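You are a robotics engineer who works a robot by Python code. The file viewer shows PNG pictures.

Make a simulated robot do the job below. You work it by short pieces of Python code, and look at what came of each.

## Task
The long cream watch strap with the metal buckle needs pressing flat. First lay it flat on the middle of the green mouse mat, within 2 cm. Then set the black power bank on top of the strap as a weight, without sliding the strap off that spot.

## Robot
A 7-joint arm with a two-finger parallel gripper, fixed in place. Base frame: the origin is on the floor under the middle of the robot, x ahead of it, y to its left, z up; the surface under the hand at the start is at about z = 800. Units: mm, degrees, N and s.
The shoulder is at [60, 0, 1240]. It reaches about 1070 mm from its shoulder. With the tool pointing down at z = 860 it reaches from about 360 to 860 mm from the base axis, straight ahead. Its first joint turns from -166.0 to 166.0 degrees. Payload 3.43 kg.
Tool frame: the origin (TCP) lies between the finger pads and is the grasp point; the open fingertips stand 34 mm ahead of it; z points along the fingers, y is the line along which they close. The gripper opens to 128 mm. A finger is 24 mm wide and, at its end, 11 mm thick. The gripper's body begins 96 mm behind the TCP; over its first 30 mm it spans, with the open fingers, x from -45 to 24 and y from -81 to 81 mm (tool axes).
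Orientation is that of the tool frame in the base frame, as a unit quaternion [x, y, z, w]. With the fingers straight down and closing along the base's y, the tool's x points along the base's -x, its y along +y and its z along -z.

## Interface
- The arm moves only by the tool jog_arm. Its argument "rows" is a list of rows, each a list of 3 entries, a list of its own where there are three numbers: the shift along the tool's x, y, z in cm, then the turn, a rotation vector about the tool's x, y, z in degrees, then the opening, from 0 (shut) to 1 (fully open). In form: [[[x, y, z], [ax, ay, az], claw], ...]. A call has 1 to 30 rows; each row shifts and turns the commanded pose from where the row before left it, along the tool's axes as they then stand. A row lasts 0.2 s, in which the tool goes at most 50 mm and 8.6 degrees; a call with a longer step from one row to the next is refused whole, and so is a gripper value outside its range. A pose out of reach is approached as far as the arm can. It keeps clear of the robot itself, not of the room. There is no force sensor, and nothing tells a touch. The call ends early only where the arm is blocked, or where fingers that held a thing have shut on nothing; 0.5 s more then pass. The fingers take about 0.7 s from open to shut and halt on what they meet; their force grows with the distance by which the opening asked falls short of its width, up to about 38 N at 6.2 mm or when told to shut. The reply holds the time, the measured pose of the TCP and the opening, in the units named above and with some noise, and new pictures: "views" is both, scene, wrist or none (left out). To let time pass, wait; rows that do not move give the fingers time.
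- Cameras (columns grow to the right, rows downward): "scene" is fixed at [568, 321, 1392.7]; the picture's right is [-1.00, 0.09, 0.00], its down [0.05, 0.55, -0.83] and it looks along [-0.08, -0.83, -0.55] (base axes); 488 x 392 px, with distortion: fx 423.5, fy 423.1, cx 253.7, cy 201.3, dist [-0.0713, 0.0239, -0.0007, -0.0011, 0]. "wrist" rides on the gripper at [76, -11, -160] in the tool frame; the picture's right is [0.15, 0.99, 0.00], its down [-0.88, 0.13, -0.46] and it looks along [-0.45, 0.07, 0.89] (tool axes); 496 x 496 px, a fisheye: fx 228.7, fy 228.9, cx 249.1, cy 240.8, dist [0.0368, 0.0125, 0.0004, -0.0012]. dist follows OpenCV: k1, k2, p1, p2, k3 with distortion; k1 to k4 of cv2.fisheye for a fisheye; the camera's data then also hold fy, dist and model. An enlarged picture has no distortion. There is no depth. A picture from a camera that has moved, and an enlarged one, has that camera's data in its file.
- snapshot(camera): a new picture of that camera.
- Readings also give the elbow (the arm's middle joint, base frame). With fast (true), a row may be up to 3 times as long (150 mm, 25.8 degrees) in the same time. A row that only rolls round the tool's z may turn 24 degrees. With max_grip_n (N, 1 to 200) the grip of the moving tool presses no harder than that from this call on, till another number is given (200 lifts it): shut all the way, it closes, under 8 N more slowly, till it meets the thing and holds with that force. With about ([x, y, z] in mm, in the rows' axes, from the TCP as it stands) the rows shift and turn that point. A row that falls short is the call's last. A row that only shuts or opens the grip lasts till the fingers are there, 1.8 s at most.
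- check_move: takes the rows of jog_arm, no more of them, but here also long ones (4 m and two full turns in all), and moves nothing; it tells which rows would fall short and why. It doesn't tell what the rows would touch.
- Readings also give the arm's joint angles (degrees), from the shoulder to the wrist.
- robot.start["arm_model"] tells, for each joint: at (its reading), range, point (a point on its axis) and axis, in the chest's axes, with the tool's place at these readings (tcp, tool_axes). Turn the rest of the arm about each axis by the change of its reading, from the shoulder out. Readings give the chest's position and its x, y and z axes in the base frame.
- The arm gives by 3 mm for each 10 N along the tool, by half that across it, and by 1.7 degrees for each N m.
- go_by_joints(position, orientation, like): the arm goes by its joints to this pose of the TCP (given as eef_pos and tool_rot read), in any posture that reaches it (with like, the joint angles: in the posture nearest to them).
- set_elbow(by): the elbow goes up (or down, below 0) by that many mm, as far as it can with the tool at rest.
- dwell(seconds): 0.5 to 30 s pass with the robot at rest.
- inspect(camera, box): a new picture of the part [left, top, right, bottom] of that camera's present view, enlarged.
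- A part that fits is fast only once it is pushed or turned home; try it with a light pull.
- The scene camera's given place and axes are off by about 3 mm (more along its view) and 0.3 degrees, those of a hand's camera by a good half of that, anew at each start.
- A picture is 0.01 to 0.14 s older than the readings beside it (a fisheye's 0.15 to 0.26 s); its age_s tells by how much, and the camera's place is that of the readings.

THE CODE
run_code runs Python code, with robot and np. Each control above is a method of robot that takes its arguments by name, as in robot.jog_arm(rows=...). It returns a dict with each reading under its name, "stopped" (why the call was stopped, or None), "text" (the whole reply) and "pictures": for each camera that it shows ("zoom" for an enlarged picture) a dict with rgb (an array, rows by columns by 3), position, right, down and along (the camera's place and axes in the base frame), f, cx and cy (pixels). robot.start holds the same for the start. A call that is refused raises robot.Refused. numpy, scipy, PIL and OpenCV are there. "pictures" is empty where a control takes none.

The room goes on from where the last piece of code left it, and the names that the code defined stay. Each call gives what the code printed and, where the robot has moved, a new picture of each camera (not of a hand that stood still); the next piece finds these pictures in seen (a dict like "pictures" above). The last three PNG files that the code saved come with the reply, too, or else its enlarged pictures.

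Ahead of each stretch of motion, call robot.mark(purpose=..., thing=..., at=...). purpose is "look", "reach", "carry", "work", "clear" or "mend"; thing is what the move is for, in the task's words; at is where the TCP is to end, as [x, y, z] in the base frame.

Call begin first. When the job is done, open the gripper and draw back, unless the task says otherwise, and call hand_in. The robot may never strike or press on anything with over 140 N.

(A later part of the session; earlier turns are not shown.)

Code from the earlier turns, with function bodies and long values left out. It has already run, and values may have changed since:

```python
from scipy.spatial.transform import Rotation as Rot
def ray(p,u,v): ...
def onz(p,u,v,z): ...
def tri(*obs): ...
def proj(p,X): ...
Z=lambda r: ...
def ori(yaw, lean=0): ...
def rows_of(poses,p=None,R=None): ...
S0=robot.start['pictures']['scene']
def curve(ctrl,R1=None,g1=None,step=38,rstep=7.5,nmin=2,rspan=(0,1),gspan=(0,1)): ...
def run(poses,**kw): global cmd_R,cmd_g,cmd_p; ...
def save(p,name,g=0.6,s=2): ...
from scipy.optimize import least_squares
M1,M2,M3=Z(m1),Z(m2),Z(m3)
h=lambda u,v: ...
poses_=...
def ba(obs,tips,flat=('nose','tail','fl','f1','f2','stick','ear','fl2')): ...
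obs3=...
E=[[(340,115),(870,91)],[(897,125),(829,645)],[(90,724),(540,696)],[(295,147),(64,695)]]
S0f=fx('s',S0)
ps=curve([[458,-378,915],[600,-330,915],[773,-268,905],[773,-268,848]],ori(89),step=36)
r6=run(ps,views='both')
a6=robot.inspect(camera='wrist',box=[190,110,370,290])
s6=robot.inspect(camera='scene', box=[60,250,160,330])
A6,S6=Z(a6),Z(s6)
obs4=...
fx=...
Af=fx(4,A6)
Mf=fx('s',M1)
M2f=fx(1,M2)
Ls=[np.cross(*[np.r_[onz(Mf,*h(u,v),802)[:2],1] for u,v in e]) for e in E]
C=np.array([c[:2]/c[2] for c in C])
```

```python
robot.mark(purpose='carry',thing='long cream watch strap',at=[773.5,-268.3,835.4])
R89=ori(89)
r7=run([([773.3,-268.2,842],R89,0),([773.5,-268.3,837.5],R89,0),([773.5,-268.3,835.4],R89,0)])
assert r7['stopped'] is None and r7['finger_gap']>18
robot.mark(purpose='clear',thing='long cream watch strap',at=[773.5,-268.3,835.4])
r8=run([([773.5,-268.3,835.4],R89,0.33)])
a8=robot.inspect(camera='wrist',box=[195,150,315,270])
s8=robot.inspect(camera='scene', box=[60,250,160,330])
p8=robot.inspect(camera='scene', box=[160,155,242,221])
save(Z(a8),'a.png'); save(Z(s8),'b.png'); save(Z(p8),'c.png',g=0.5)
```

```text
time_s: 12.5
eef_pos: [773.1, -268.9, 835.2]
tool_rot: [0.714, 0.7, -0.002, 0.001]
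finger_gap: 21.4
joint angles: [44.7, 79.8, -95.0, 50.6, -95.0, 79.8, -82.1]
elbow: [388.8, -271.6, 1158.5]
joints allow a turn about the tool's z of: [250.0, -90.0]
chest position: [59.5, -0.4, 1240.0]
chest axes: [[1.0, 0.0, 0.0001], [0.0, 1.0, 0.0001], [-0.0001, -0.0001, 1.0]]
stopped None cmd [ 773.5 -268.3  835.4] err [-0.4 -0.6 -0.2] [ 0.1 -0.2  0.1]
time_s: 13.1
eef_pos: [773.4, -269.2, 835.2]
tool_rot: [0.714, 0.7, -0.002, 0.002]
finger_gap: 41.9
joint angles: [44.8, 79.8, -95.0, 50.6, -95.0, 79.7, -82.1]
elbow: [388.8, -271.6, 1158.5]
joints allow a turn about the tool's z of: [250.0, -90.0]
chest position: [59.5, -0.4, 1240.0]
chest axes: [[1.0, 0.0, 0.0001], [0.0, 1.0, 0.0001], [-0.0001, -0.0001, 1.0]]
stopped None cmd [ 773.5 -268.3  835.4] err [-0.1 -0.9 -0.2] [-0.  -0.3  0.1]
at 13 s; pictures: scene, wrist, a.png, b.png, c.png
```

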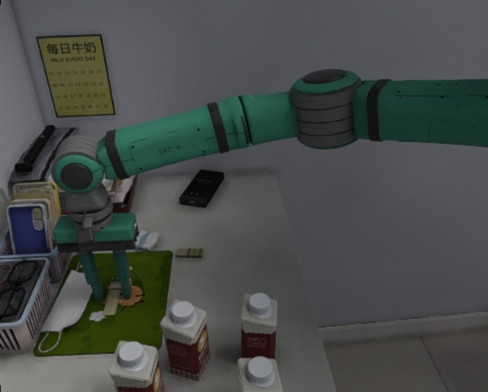

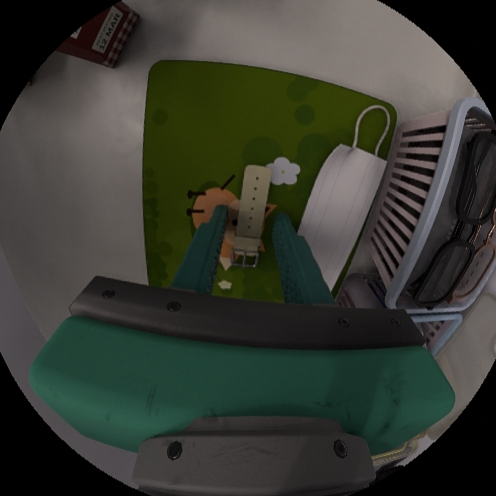

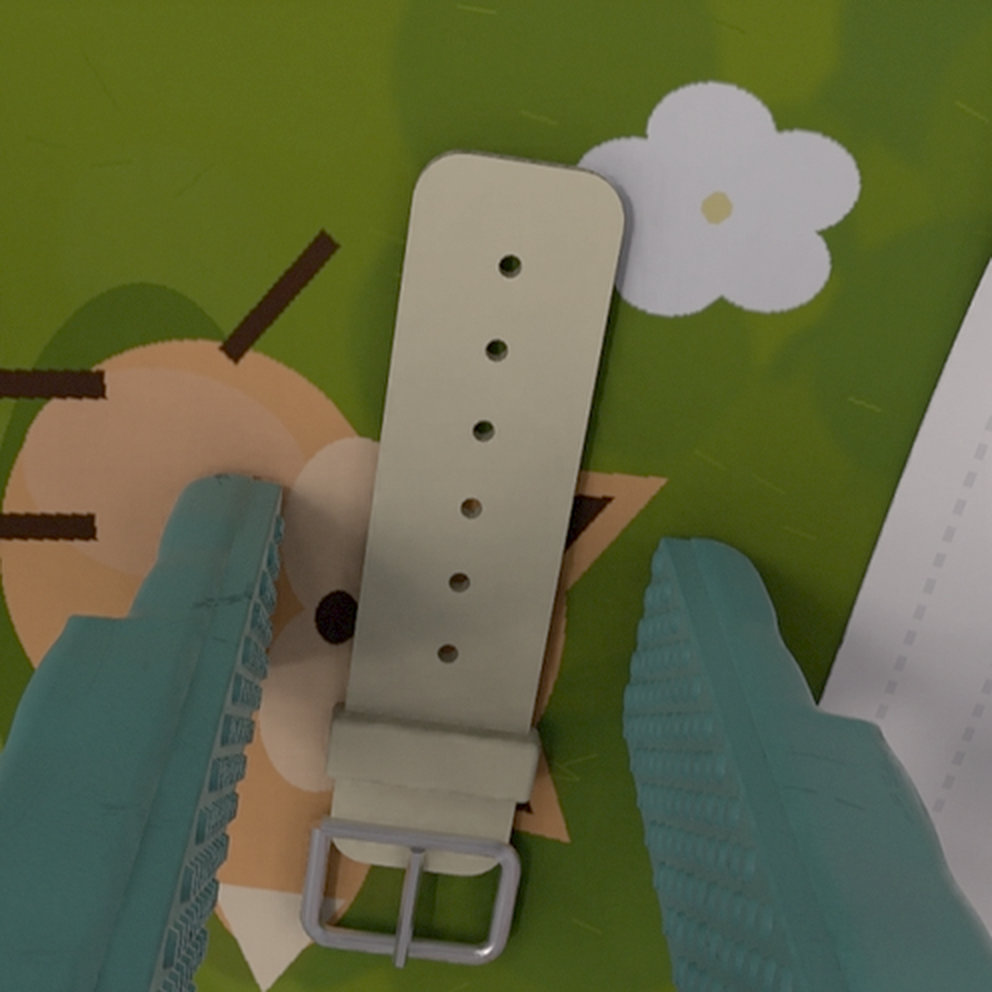

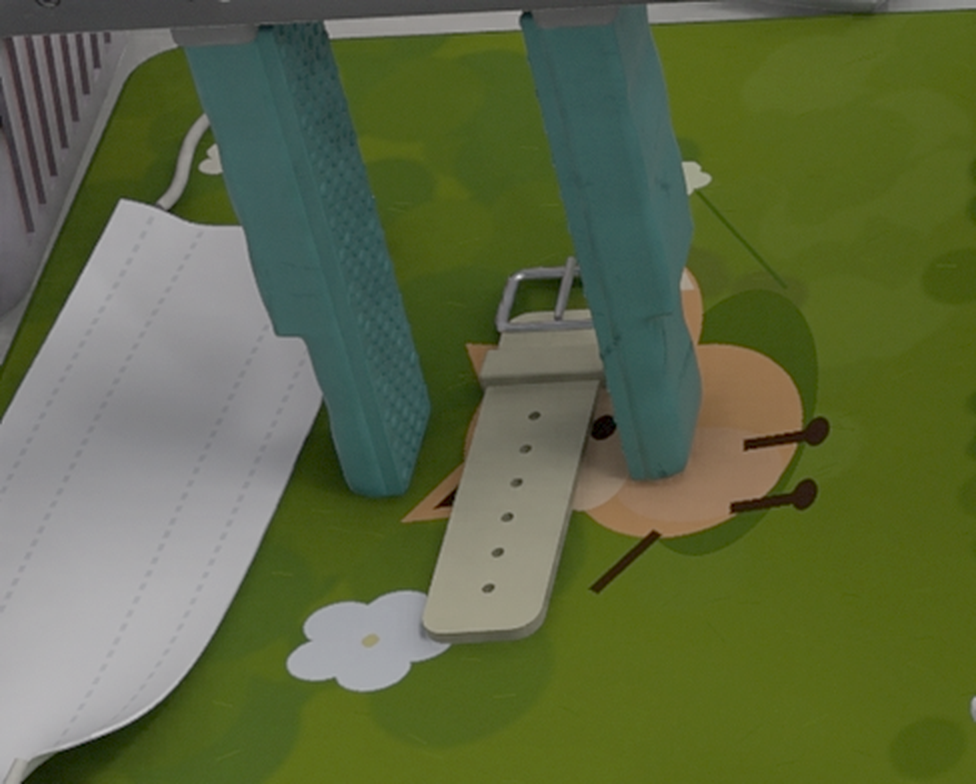

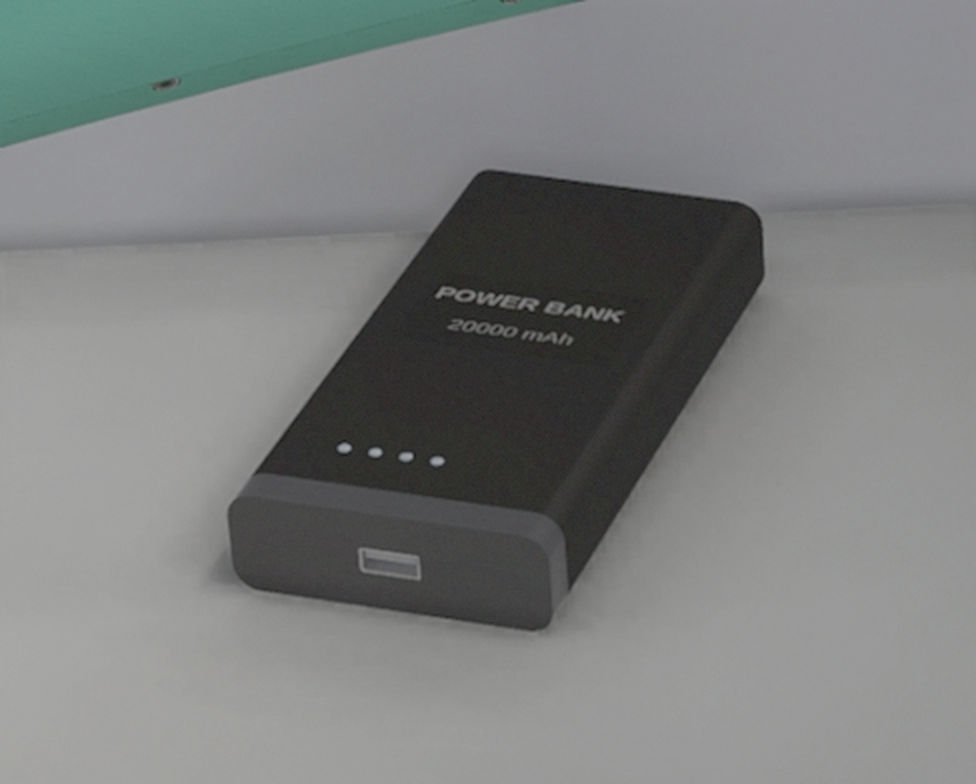

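```python
Pf=fx('s',Z(p8)); Sf=fx('s',Z(s8))
print('strap', onz(Sf,*h(488.5,588),804.7), onz(Sf,*h(534.5,415.5),804.7))
bl,br=onz(Pf,*h(234,586),799.3),onz(Pf,*h(552,634),799.3); print(bl,br,np.linalg.norm(bl-br))
for z in (820,822,824,826):
    c=np.array([onz(Pf,*h(u,v),z) for u,v in [(226,492),(550,538),(763,204),(478,166)]]); print(z,c[:,:2].round(1).tolist(),c.mean(0))
d=(c[0]+c[1]-c[2]-c[3])/2; print('heading',np.degrees(np.arctan2(d[1],d[0])),np.linalg.norm(d))
print('wall',onz(Pf,*h(100,246),799.3),onz(Pf,*h(900,205),799.3))
def tcp_for(tip,R): return np.array(tip,float)-R.apply([0,0,34])
for lean in (10,12,14,16):
    R=ori(70.5,lean)
    print(lean,tcp_for([604,-634,806],R),robot.check_move(rows=rows_of([([773,-270,880],R89,.4),(tcp_for([608,-622,860],R),R,.8),(tcp_for([604,-634,806],R),R,.8)]))['text'])
```

```text
strap [ 774.1 -229.7  804.7] [ 773.3 -274.9  804.7]
[ 662.7 -578.9  799.3] [ 595.2 -554.   799.3] 71.92453915152899
820 [[662.7, -583.8], [594.3, -559.3], [544.1, -696.5], [610.3, -721.2]] [ 602.8 -640.2  820. ]
822 [[662.3, -580.7], [594.2, -556.2], [544.2, -693.0], [610.1, -717.6]] [ 602.7 -636.9  822. ]
824 [[662.0, -577.5], [594.1, -553.2], [544.3, -689.4], [610.0, -714.0]] [ 602.6 -633.5  824. ]
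826 [[661.6, -574.4], [594.0, -550.1], [544.3, -685.9], [609.8, -710.3]] [ 602.4 -630.2  826. ]
heading 69.51301909459296 145.04277553977053
wall [ 701.1 -728.3  799.3] [ 510.5 -729.4  799.3]
10 [ 606.  -628.4  839.5] every row is in reach
12 [ 606.4 -627.3  839.3] every row is in reach
14 [ 606.7 -626.2  839. ] every row is in reach
16 [ 607.1 -625.2  838.7] every row is in reach
at 13 s; pictures: scene, wrist
```

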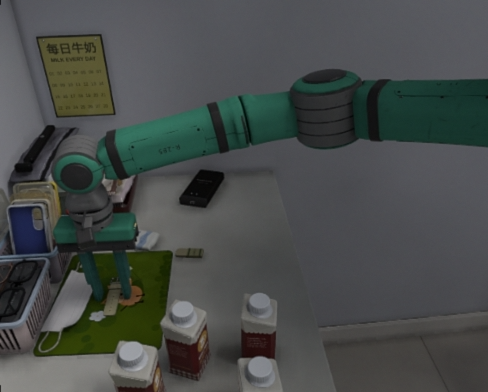

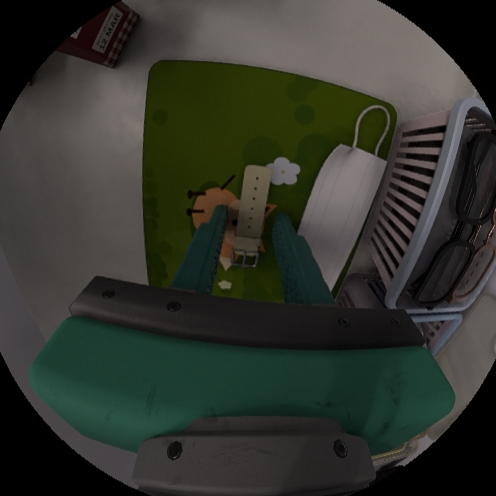

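```python
Rp=ori(69.5,14)
pre=tcp_for([604,-631,850],Rp); gp=tcp_for([602.8,-636.3,807],Rp)
ps=curve([[773.5,-268.3,925],[690,-420,935],pre+[6,16,45],pre],Rp,0.8,step=42,rspan=(0.12,0.95),gspan=(0.15,0.8))
print(len(ps),robot.check_move(rows=rows_of(ps))['text']); print(np.array([p[0] for p in ps]))
robot.mark(purpose='reach',thing='black power bank',at=gp.round(1).tolist())
r9=run(ps,views='both',max_grip_n=200)
a9=robot.inspect(camera='wrist',box=[165,120,345,300])
s9=robot.inspect(camera='scene', box=[160,155,242,221])
save(Z(a9),'a.png',g=0.5); save(Z(s9),'b.png',g=0.5)
```

```text
13 every row is in reach
[[ 773.1 -269.   845.2]
 [ 767.8 -278.9  869.7]
 [ 753.7 -305.8  892.8]
 [ 736.3 -340.1  907. ]
 [ 718.5 -376.2  915.3]
 [ 700.7 -412.9  919.9]
 [ 683.2 -450.1  921.9]
 [ 666.  -487.4  921.6]
 [ 649.1 -524.7  919. ]
 [ 632.6 -562.   913.5]
 [ 618.  -596.2  904. ]
 [ 608.9 -618.1  891. ]
 [ 606.9 -623.3  883. ]]
time_s: 16.2
eef_pos: [603.5, -624.1, 883.4]
tool_rot: [0.816, 0.565, -0.1, 0.069]
finger_gap: 102.1
joint angles: [61.0, 84.1, -98.7, 33.8, -100.1, 79.0, -94.1]
elbow: [303.2, -356.5, 1187.5]
joints allow a turn about the tool's z of: [270.0, -70.0]
chest position: [59.5, -0.5, 1240.0]
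chest axes: [[1.0, 0.0, 0.0001], [0.0, 1.0, 0.0001], [-0.0001, -0.0001, 1.0]]
stopped None cmd [ 606.9 -623.3  883. ] err [-3.4 -0.8  0.4] [0.  0.  0.1]
at 16 s; pictures: scene, wrist, a.png, b.png
```

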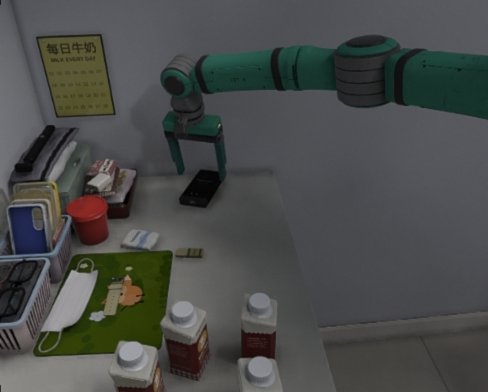

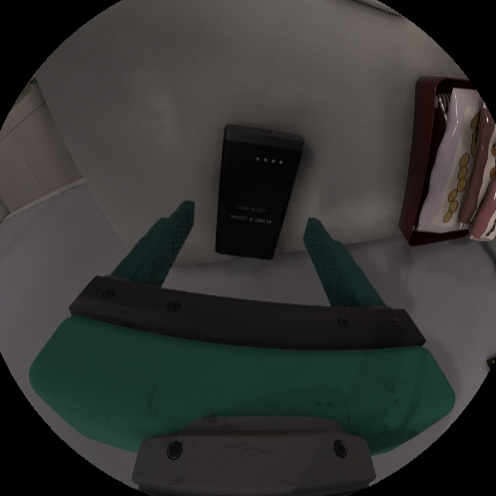

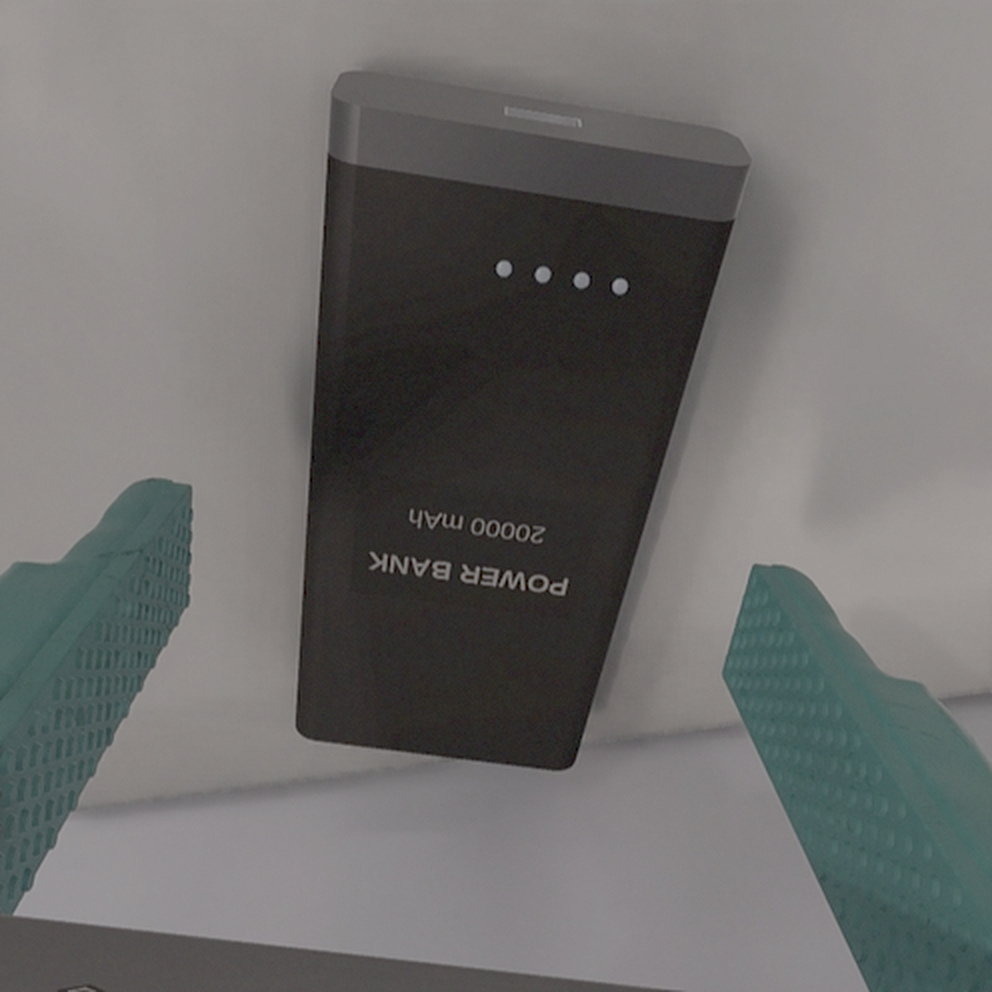

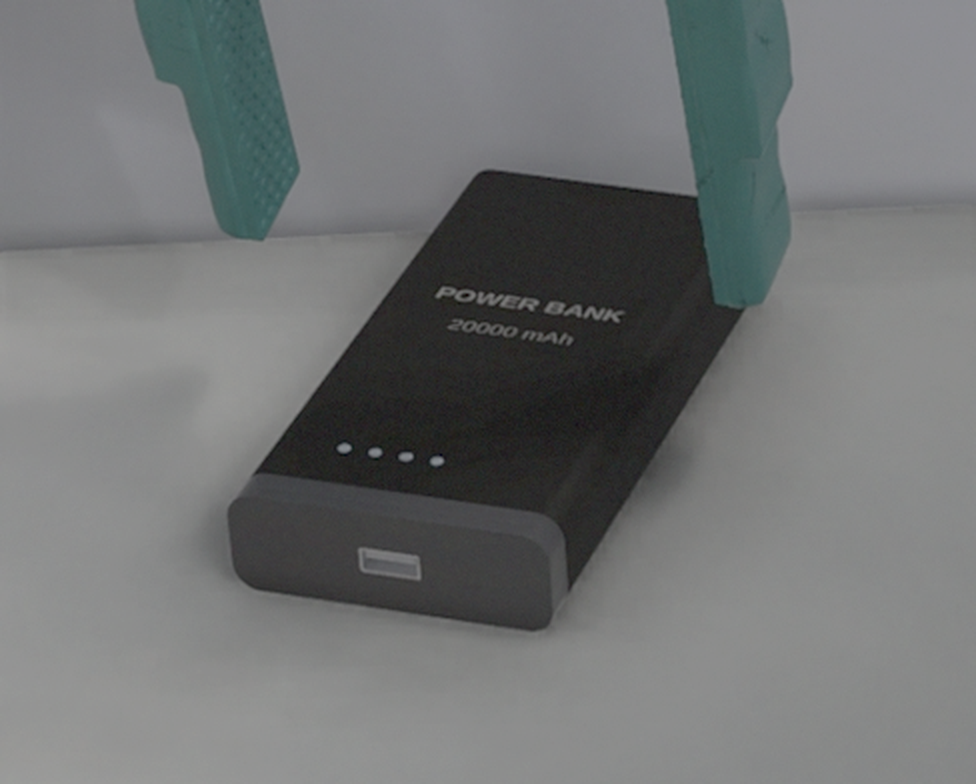

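```python
A9,S9=Z(a9),Z(s9)
poses_[5]=(np.array(r9['eef_pos']),Rot.from_quat(r9['tool_rot']))
print(poses_[5][1].inv().apply(A9['position']-poses_[5][0]))
obs5=obs4+[
('l1',5,A9,*h(620,286)),('l1','s',S9,*h(344.5,448)),('l4',5,A9,*h(504,268.5)),('l4','s',S9,*h(437.5,461)),
('tl5',5,A9,*h(191,485)),('tr5',5,A9,*h(753,564)),('tl5','s',S9,*h(716,303)),('tr5','s',S9,*h(263,240)),
]
import io,contextlib
b=io.StringIO()
with contextlib.redirect_stdout(b):
    fx,xs=ba(obs5,[('tl','tr',1),('tl2','tr2',2),('tl3','tr3',3),('tl5','tr5',5)],flat=('nose','tail','fl','f1','f2','stick','ear','fl2','yf'))
print('\n'.join(l for l in b.getvalue().split('\n') if l.startswith(('cost','l1','l4','tl5','tr5','nose'))))
Af=fx(5,A9)
for z in (822,824):
    c=np.array([onz(Af,*h(u,v),z) for u,v in [(329,104),(753,168),(574,773),(295,740)]]); d=(c[0]+c[1]-c[2]-c[3])/2
    print(z,c[:,:2].round(1).tolist(),c.mean(0),np.degrees(np.arctan2(d[1],d[0])),np.linalg.norm(d),np.linalg.norm(c[0]-c[1]))
```

```text
[  73.8  -11.9 -160.7]
cost 25.825612167746975 cam [-1.65, 2.79, 2.17, -0.28, 0.11, -0.41, 1.08, -0.62, 1.0, 0.14, 0.05, 0.1, 0.31, -0.37, -0.09, 0.01, -0.09, -0.01, -0.48, 0.06, 0.29, 0.1, 0.06, -0.04, 0.04, -0.29, 0.33, -0.01, -0.07, -0.02, -0.42, 0.4, -0.41, 0.01, 0.03, 0.03, -0.36, -0.05, 0.04, -0.02, 0.07, 0.03, 0.96, 0.16, -0.24, 0.0, -0.04, -0.02]
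l1 [ 636.6 -594.4  823.2] [0.5 0.9 0.9]
l4 [ 616.8 -586.9  823.3] [0.5 0.9 0.8]
nose [ 759.6 -273.1  802. ] [0.6 0.8 0.8]
tl5 [ 555.7 -604.8  848.3] [0.5 0.9 0.7]
tr5 [ 653.7 -641.8  848.3] [0.5 1.  0.7]
822 [[593.5, -554.9], [661.0, -579.3], [609.4, -718.1], [542.0, -693.7]] [ 601.5 -636.5  822. ] 69.62957845661893 148.047933512465 71.7357746978606
824 [[593.9, -554.5], [660.7, -578.7], [609.6, -716.1], [543.0, -691.9]] [ 601.8 -635.3  824. ] 69.6295784566189 146.55368528012457 71.01174531092681
at 16 s; pictures: none, as the robot has not moved
```

```python
gp=tcp_for([601.2+2.0,-637.2+0.7,806.5],Rp)
robot.mark(purpose='reach',thing='black power bank',at=gp.round(1).tolist())
r10=run(curve([gp],Rp,0.8,step=18))
a10=robot.inspect(camera='wrist',box=[155,110,355,310])
s10=robot.inspect(camera='scene', box=[160,155,242,221])
save(Z(a10),'a.png',g=0.5); save(Z(s10),'b.png',g=0.5)
```

```text
time_s: 17.3
eef_pos: [603.4, -629.5, 838.4]
tool_rot: [0.816, 0.565, -0.1, 0.069]
finger_gap: 102.1
joint angles: [57.1, 80.5, -98.8, 24.6, -100.1, 75.3, -98.4]
elbow: [324.5, -337.1, 1160.6]
joints allow a turn about the tool's z of: [280.0, -70.0]
chest position: [59.5, -0.4, 1240.0]
chest axes: [[1.0, 0.0, 0.0], [0.0, 1.0, 0.0001], [0.0, -0.0001, 1.0]]
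stopped None cmd [ 606.1 -628.8  839.5] err [-2.7 -0.7 -1.1] [0.  0.  0.1]
at 17 s; pictures: scene, wrist, a.png, b.png
```

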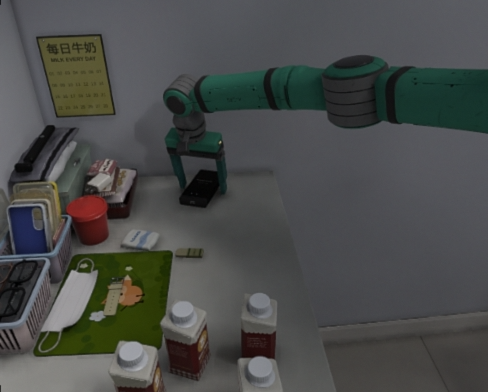

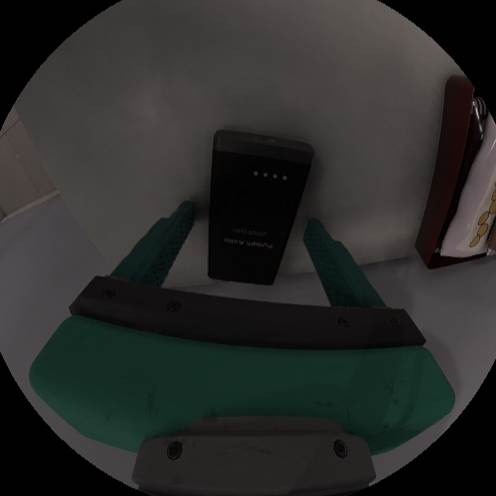

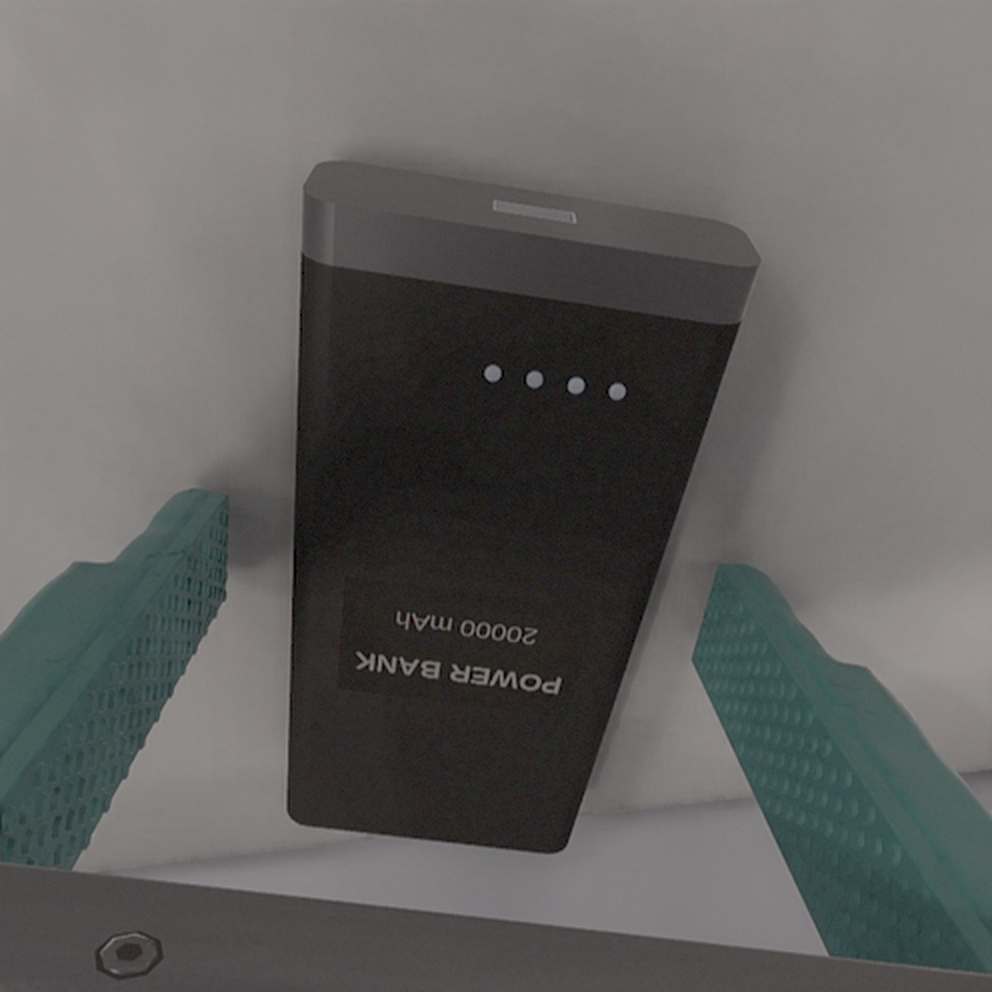

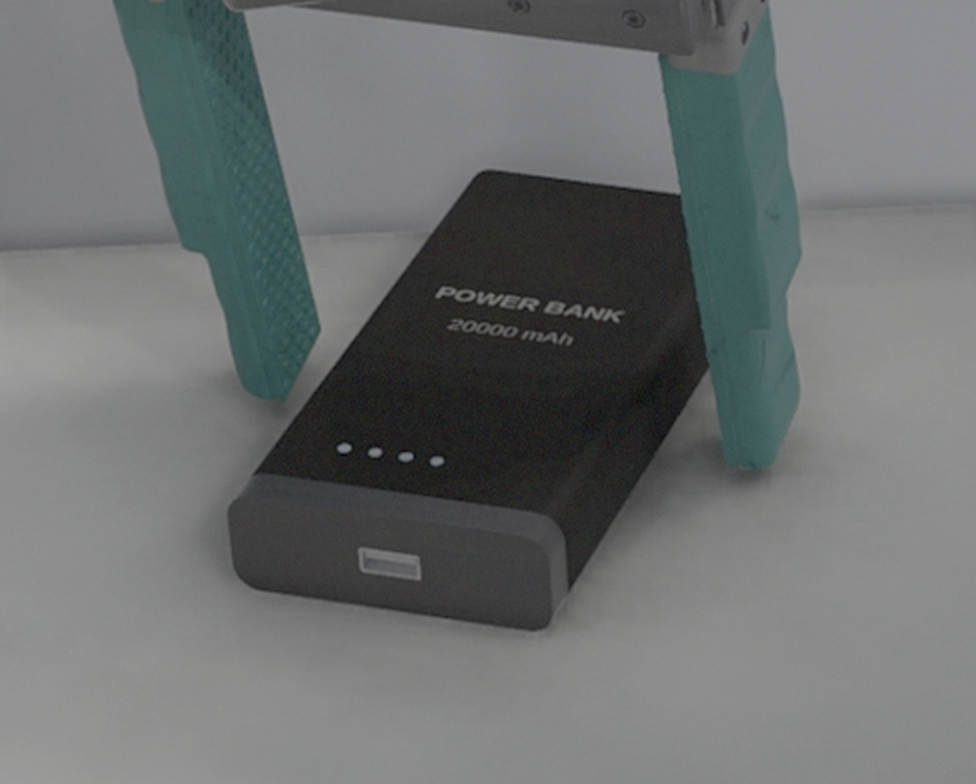

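```python
robot.mark(purpose='reach',thing='black power bank',at=gp.round(1).tolist())
r11=run([(gp,Rp,0.0)])
a11=robot.inspect(camera='wrist',box=[155,110,355,310])
s11=robot.inspect(camera='scene', box=[60,250,160,330])
save(Z(a11),'a.png',g=0.5); save(Z(s11),'b.png')
```

```text
time_s: 18.9
eef_pos: [603.2, -629.5, 840.1]
tool_rot: [0.816, 0.565, -0.1, 0.069]
finger_gap: 71.4
joint angles: [56.6, 80.5, -98.7, 23.6, -99.9, 75.3, -98.9]
elbow: [329.7, -335.9, 1165.6]
joints allow a turn about the tool's z of: [280.0, -70.0]
chest position: [59.6, -0.5, 1240.0]
chest axes: [[1.0, 0.0, 0.0], [0.0, 1.0, 0.0002], [0.0, -0.0002, 1.0]]
stopped None cmd [ 606.1 -628.8  839.5] err [-2.9 -0.7  0.6] [0.  0.  0.1]
at 19 s; pictures: scene, wrist, a.png, b.png
```

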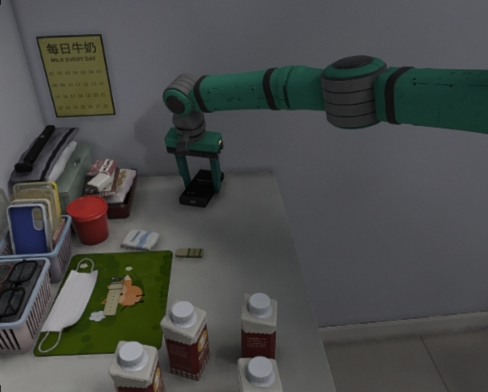

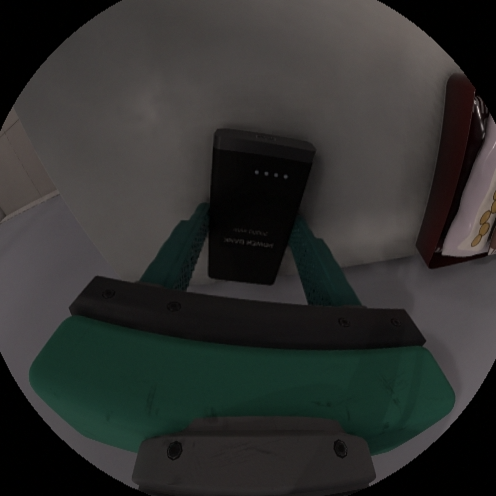

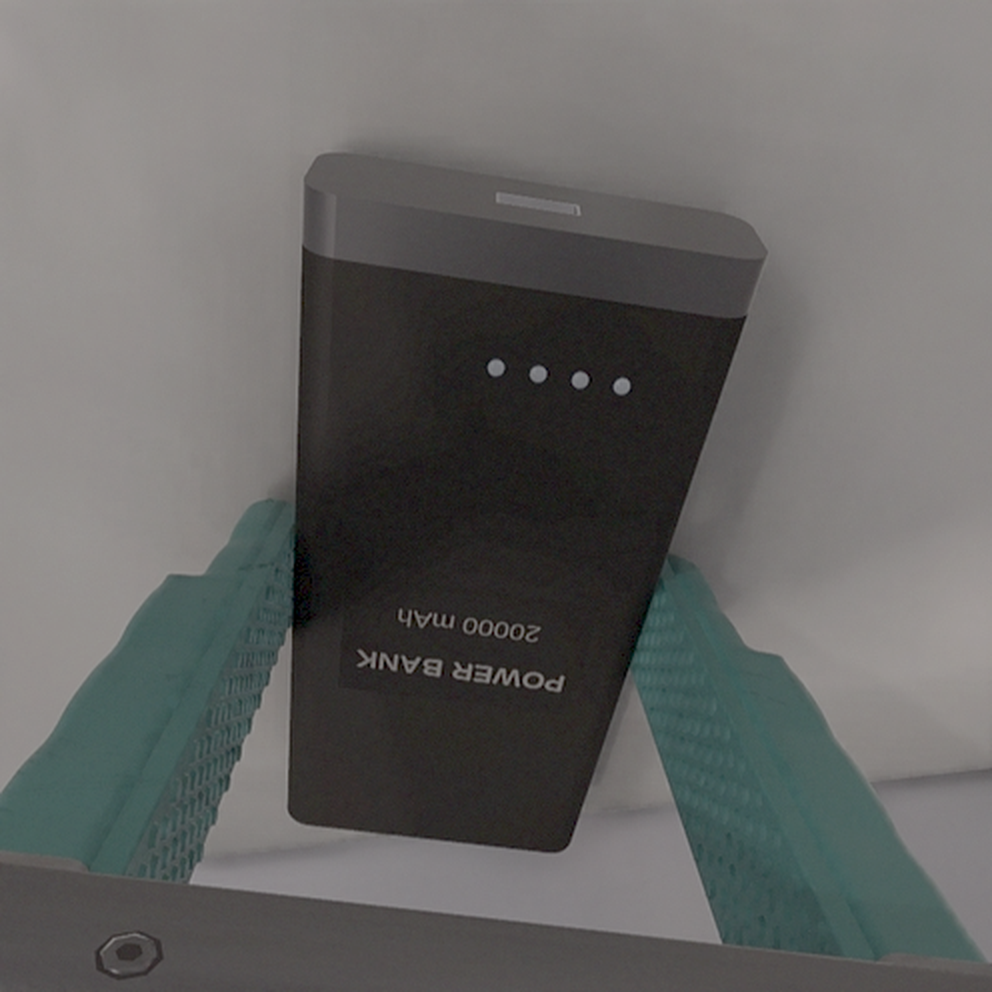

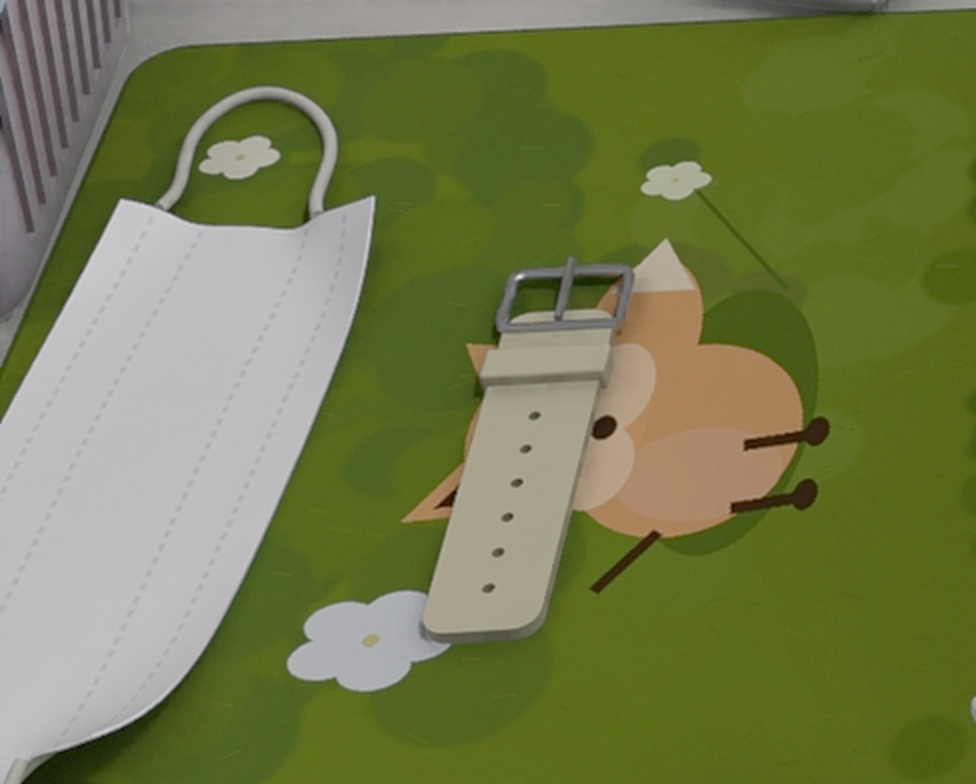

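```python
cb=Rp.inv().apply(np.array([601.7,-635.8,799.5])-np.array([603.9,-629.4,839.2]))  # bank's underside middle, tool frame
print(cb)
Rq=ori(89,14)
tgt=np.array([773.5,-266.5,806.5])-Rq.apply(cb)+[0.5,0.6,0]
ab=tgt+[0,0,20]
ps=curve([gp+[1,4,85],[655,-470,930],ab+[-25,-25,70],ab],Rq,0.0,step=34,rspan=(0.12,0.9))
print(tgt,len(ps),robot.check_move(rows=rows_of(ps+[(tgt,Rq,0)]))['text']); print(np.array([p[0] for p in ps]))
robot.mark(purpose='carry',thing='black power bank',at=tgt.round(1).tolist())
r12=run(ps,views='both')
a12=robot.inspect(camera='wrist',box=[155,110,355,310])
s12=robot.inspect(camera='scene', box=[50,240,170,336])
save(Z(a12),'a.png',g=0.5); save(Z(s12),'b.png',g=0.5)
```

```text
[ 3.   0.2 40.2]
[ 773.9 -259.1  846.2] 17 every row is in reach
[[ 606.2 -628.2  845.5]
 [ 607.8 -623.1  861.7]
 [ 613.2 -607.   881.3]
 [ 622.2 -581.3  896.8]
 [ 633.  -552.3  907. ]
 [ 644.6 -522.5  913.7]
 [ 656.8 -492.5  917.9]
 [ 669.4 -462.4  920.4]
 [ 682.4 -432.5  921.2]
 [ 695.9 -402.7  920.6]
 [ 709.8 -373.2  918.3]
 [ 724.  -344.1  914.1]
 [ 738.7 -315.7  907.4]
 [ 753.1 -289.8  897.1]
 [ 764.9 -270.8  883.9]
 [ 771.9 -261.4  871.4]
 [ 773.9 -259.1  866.2]]
time_s: 22.7
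eef_pos: [773.1, -261.0, 867.6]
tool_rot: [0.709, 0.694, -0.087, 0.086]
finger_gap: 71.4
joint angles: [43.3, 84.4, -100.5, 59.4, -103.0, 82.7, -69.9]
elbow: [404.1, -264.4, 1188.8]
joints allow a turn about the tool's z of: [250.0, -100.0]
chest position: [59.7, -0.4, 1240.0]
chest axes: [[1.0, 0.0, -0.0001], [0.0, 1.0, 0.0001], [0.0001, -0.0001, 1.0]]
stopped None cmd [ 773.9 -259.1  866.2] err [-0.8 -1.9  1.4] [-0.  -0.1  0.2]
at 23 s; pictures: scene, wrist, a.png, b.png
```

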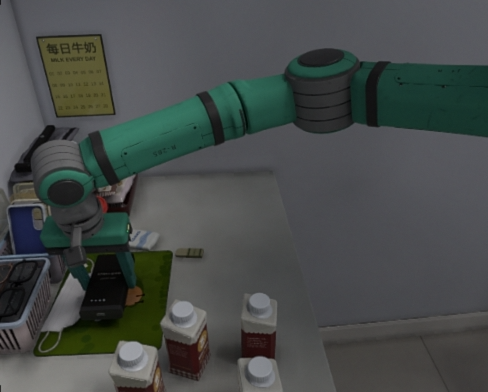

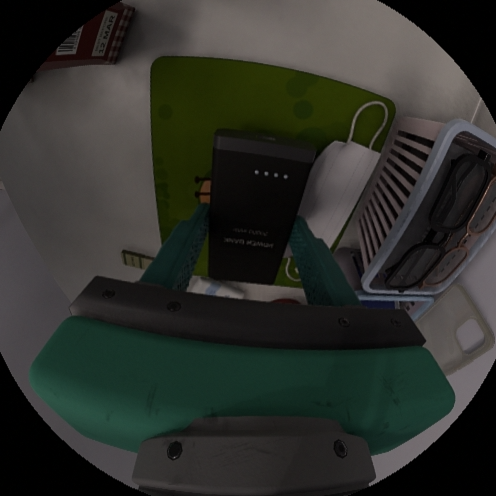

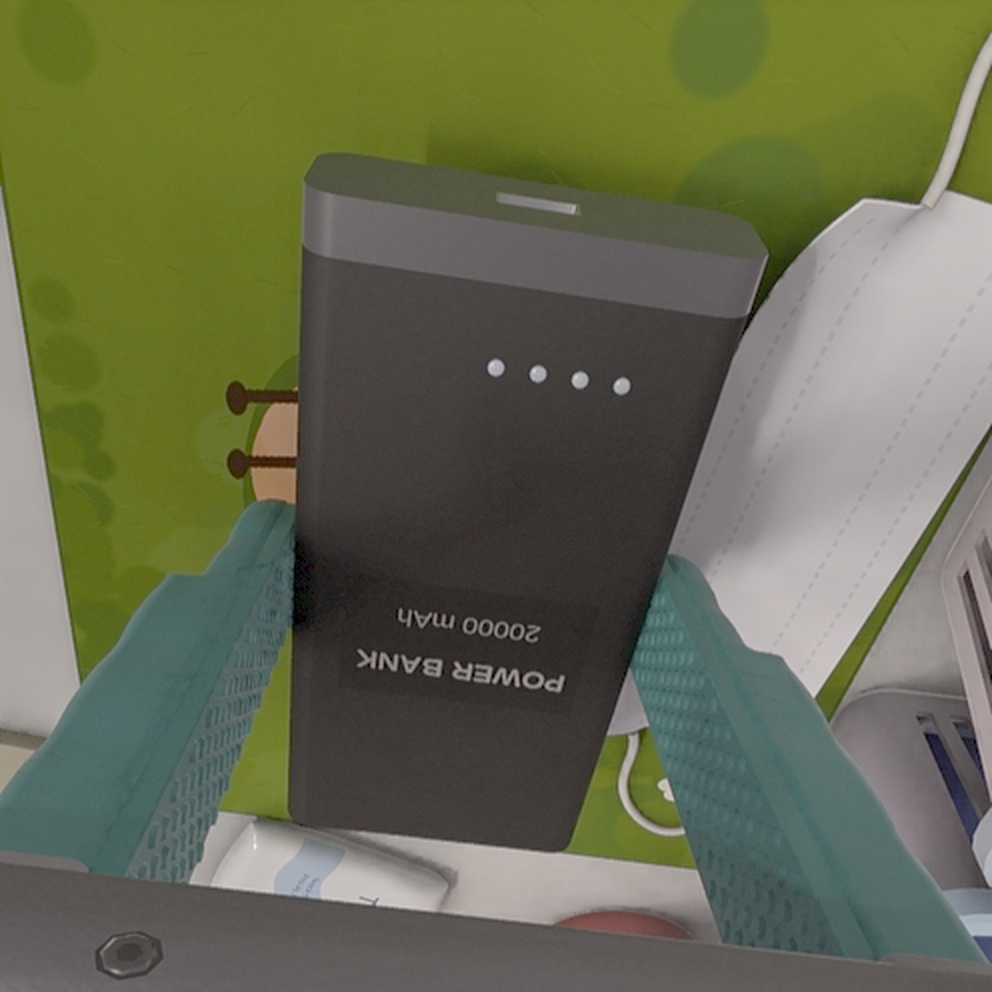

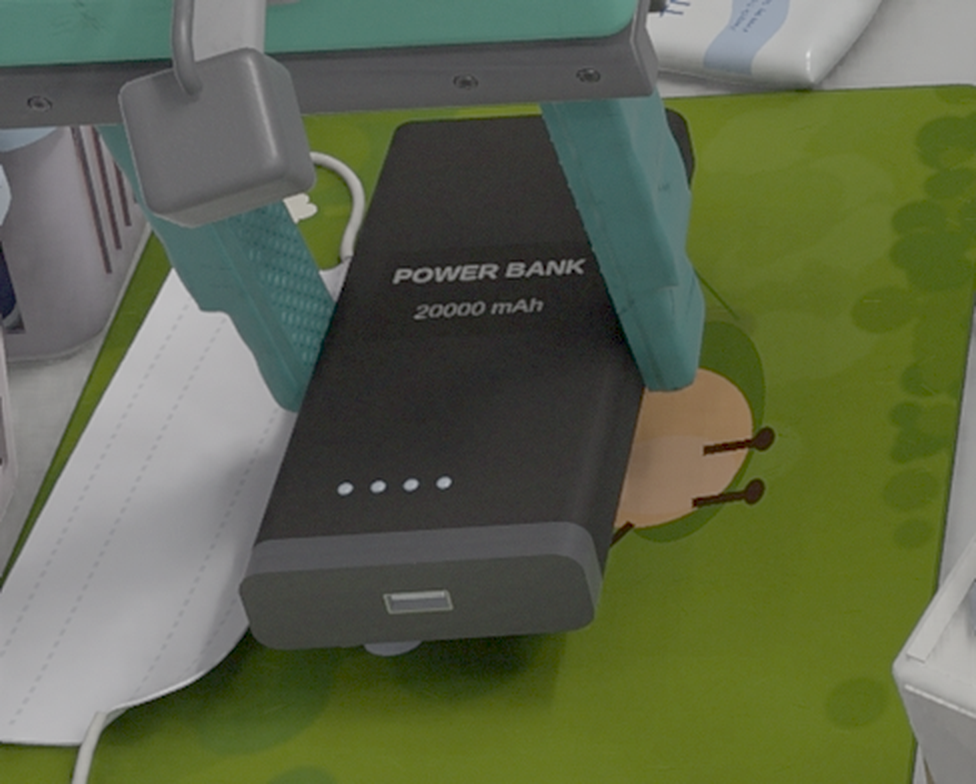

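```python
poses_[6]=(np.array(r12['eef_pos']),Rot.from_quat(r12['tool_rot']))
A12,S12=Z(a12),Z(s12)
obs6=obs5+[('f1',6,A12,*h(237,463.5)),('f2',6,A12,*h(236.5,397.5)),
('k1',6,A12,*h(622,386)),('k1','s',S12,*h(345.5,488.5)),('k4',6,A12,*h(495.5,368)),('k4','s',S12,*h(444,483))]
b=io.StringIO()
with contextlib.redirect_stdout(b):
    fx,xs=ba(obs6,[('tl','tr',1),('tl2','tr2',2),('tl3','tr3',3),('tl5','tr5',5)],flat=('nose','tail','fl','f1','f2','stick','ear','fl2','yf'))
print('\n'.join(l for l in b.getvalue().split('\n') if l.startswith(('l1','l4','k1','k4','nose'))))
k1=tri((fx(6,A12),*h(622,386)),(fx('s',S12),*h(345.5,488.5)))[0]
cen=k1+Rot.from_euler('z',19.4,degrees=True).apply(np.array([601.7,-635.8,799.5])-[636.6,-594.4,823.2]); print('bank underside middle',cen)
Sf=fx('s',Z(s11)); e0,e1=onz(Sf,*h(478,631),805),onz(Sf,*h(570,266),806); sc=(e0+e1)/2; print('strap',e0,e1,sc)
assert np.linalg.norm((cen-sc)[:2])<4 and abs(cen[2]-828)<3
fin=np.array([774.0,-258.5,845.3])
robot.mark(purpose='carry',thing='black power bank',at=fin.tolist())
r13=run([(fin+[0,0,dz],Rq,0.0) for dz in (15,9,5,2.5,1,0)])
a13=robot.inspect(camera='wrist',box=[155,110,355,310])
s13=robot.inspect(camera='scene', box=[60,260,160,340])
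save(Z(a13),'a.png',g=0.5); save(Z(s13),'b.png',g=0.5)
```

```text
k1 [ 794.1 -215.5  848.6] [0.6 1.  1.4]
k4 [ 772.6 -215.   848.7] [0.5 0.9 1.2]
l1 [ 636.7 -594.3  823. ] [0.5 0.9 0.9]
l4 [ 616.8 -586.9  823.2] [0.5 0.9 0.8]
nose [ 759.5 -273.   802. ] [0.5 0.7 0.8]
bank underside middle [ 774.9 -266.1  824.8]
strap [ 773.6 -218.9  805. ] [ 772.4 -316.7  806. ] [ 773.  -267.8  805.5]
Traceback (most recent call last):
  File "code26", line 13, in <module>
    assert np.linalg.norm((cen-sc)[:2])<4 and abs(cen[2]-828)<3
           ^^^^^^^^^^^^^^^^^^^^^^^^^^^^^^^^^^^^^^^^^^^^^^^^^^^^
AssertionError
at 23 s; pictures: none, as the robot has not moved
```

```python
fin=np.array([773.2,-259.3,845.8])
robot.mark(purpose='carry',thing='black power bank',at=fin.tolist())
r13=run([(fin+[0,0,dz],Rq,0.0) for dz in (15,9,5,2.5,1,0)])
a13=robot.inspect(camera='wrist',box=[155,110,355,310])
s13=robot.inspect(camera='scene', box=[60,260,160,340])
save(Z(a13),'a.png',g=0.5); save(Z(s13),'b.png',g=0.5)
```

```text
time_s: 24.2
eef_pos: [772.5, -259.4, 848.5]
tool_rot: [0.709, 0.694, -0.088, 0.087]
finger_gap: 71.4
joint angles: [42.9, 83.1, -101.3, 58.4, -103.7, 81.4, -69.9]
elbow: [404.2, -262.3, 1180.2]
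joints allow a turn about the tool's z of: [250.0, -100.0]
chest position: [59.5, -0.4, 1240.0]
chest axes: [[1.0, 0.0, 0.0001], [0.0, 1.0, 0.0001], [-0.0001, -0.0001, 1.0]]
stopped None cmd [ 773.2 -259.3  845.8] err [-0.7 -0.1  2.7] [-0.  -0.2  0.2]
at 24 s; pictures: scene, wrist, a.png, b.png
```

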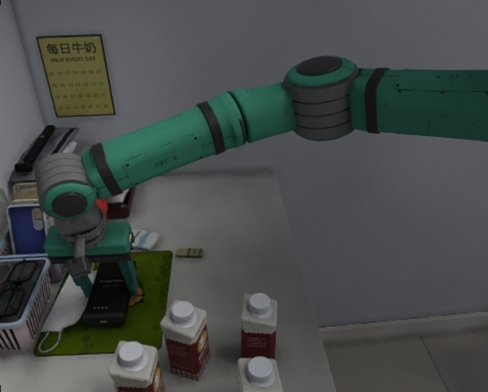

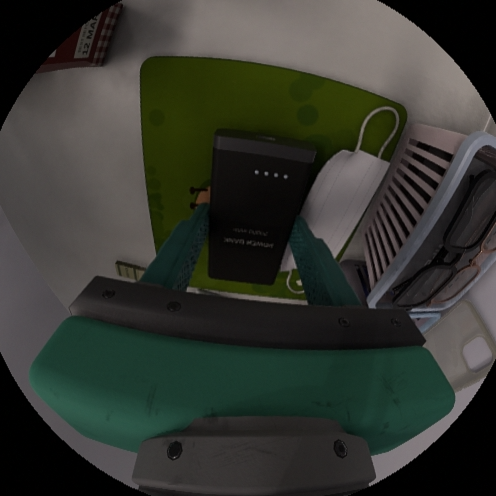

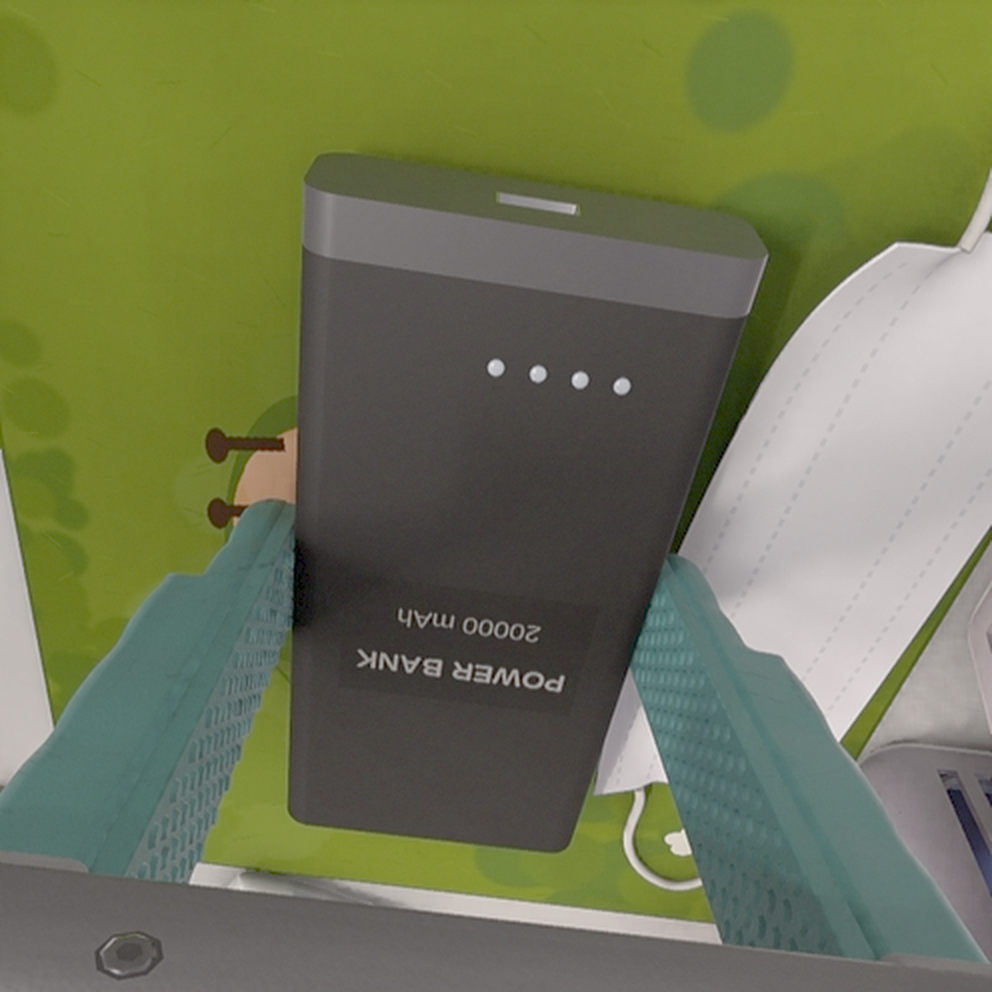

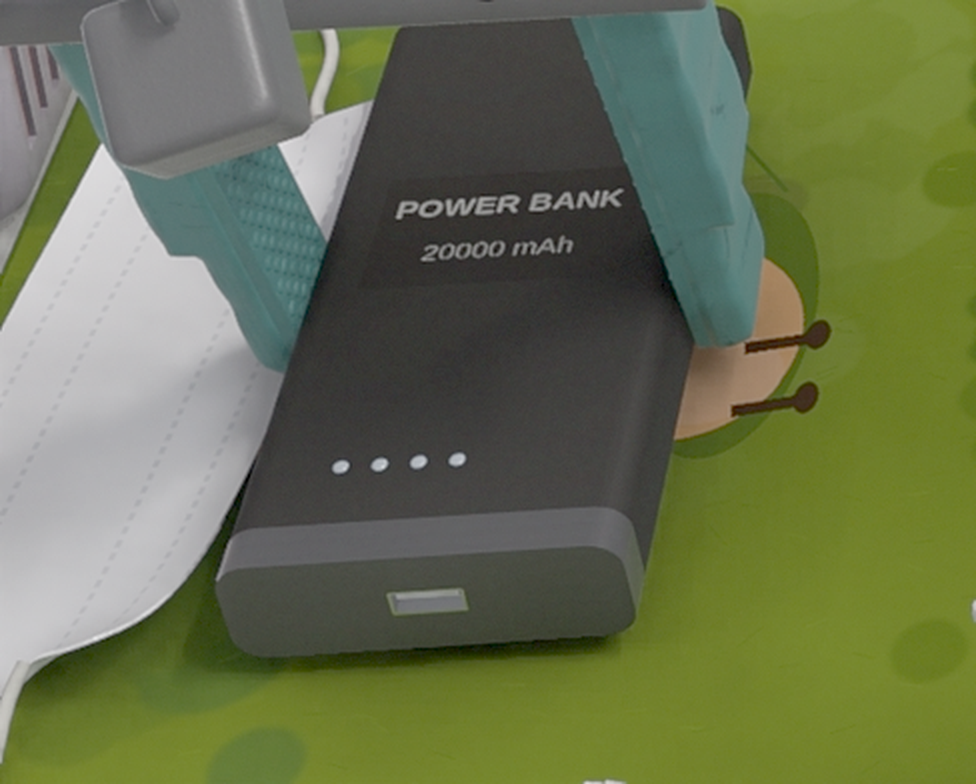

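```python
S13=fx('s',Z(s13)); 
def aty(p,u,v,y):
    o,d=ray(p,u,v); return o+d*(y-o[1])/d[1]
print('before',k1,'now',[aty(S13,*h(341,467),y) for y in (-215.7,-214)])
print(Z(a13)['position']-A12['position'])
# descent from the mat's print in the wrist view
A13=dict(fx(6,A12))
def res(d):
    q=dict(A13); q['position']=A13['position']+d; r=[]
    for a,b in [((237,463.5),(218,512.5)),((236.5,397.5),(216.5,445)),((718,44),(739,71))]:
        r+=list(proj(q,onz(A13,*h(*a),802))[0]-h(*b))
    r+=list(proj(S13,k1+d)[0]-h(341,467))
    return r
s=least_squares(res,np.zeros(3)); print(s.x,s.fun)
```

```text
before [ 794.1 -215.5  848.5] now [array([ 793.6, -215.7,  829. ]), array([ 792.9, -214. ,  830.8])]
[ -1.1   0.8 -19.3]
[ -0.4   0.7 -19.7] [ 0.9 -1.   1.  -1.3 -0.2 -0.4 -0.9  2.4]
at 24 s; pictures: none, as the robot has not moved
```

```python
robot.mark(purpose='clear',thing='black power bank',at=fin.tolist())
r14=run([(fin,Rq,0.69)])
a14=robot.inspect(camera='wrist',box=[155,110,355,310])
s14=robot.inspect(camera='scene', box=[60,260,160,340])
save(Z(a14),'a.png',g=0.5); save(Z(s14),'b.png',g=0.5)
```

```text
time_s: 25.6
eef_pos: [771.7, -258.5, 846.3]
tool_rot: [0.71, 0.694, -0.086, 0.084]
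finger_gap: 88.5
joint angles: [43.1, 82.9, -101.2, 58.5, -103.6, 81.2, -70.0]
elbow: [401.8, -262.4, 1177.5]
joints allow a turn about the tool's z of: [250.0, -100.0]
chest position: [59.6, -0.4, 1240.0]
chest axes: [[1.0, 0.0, 0.0], [0.0, 1.0, 0.0001], [0.0, -0.0001, 1.0]]
stopped None cmd [ 773.2 -259.3  845.8] err [-1.5  0.8  0.5] [0.1 0.2 0.3]
at 26 s; pictures: scene, wrist, a.png, b.png
```

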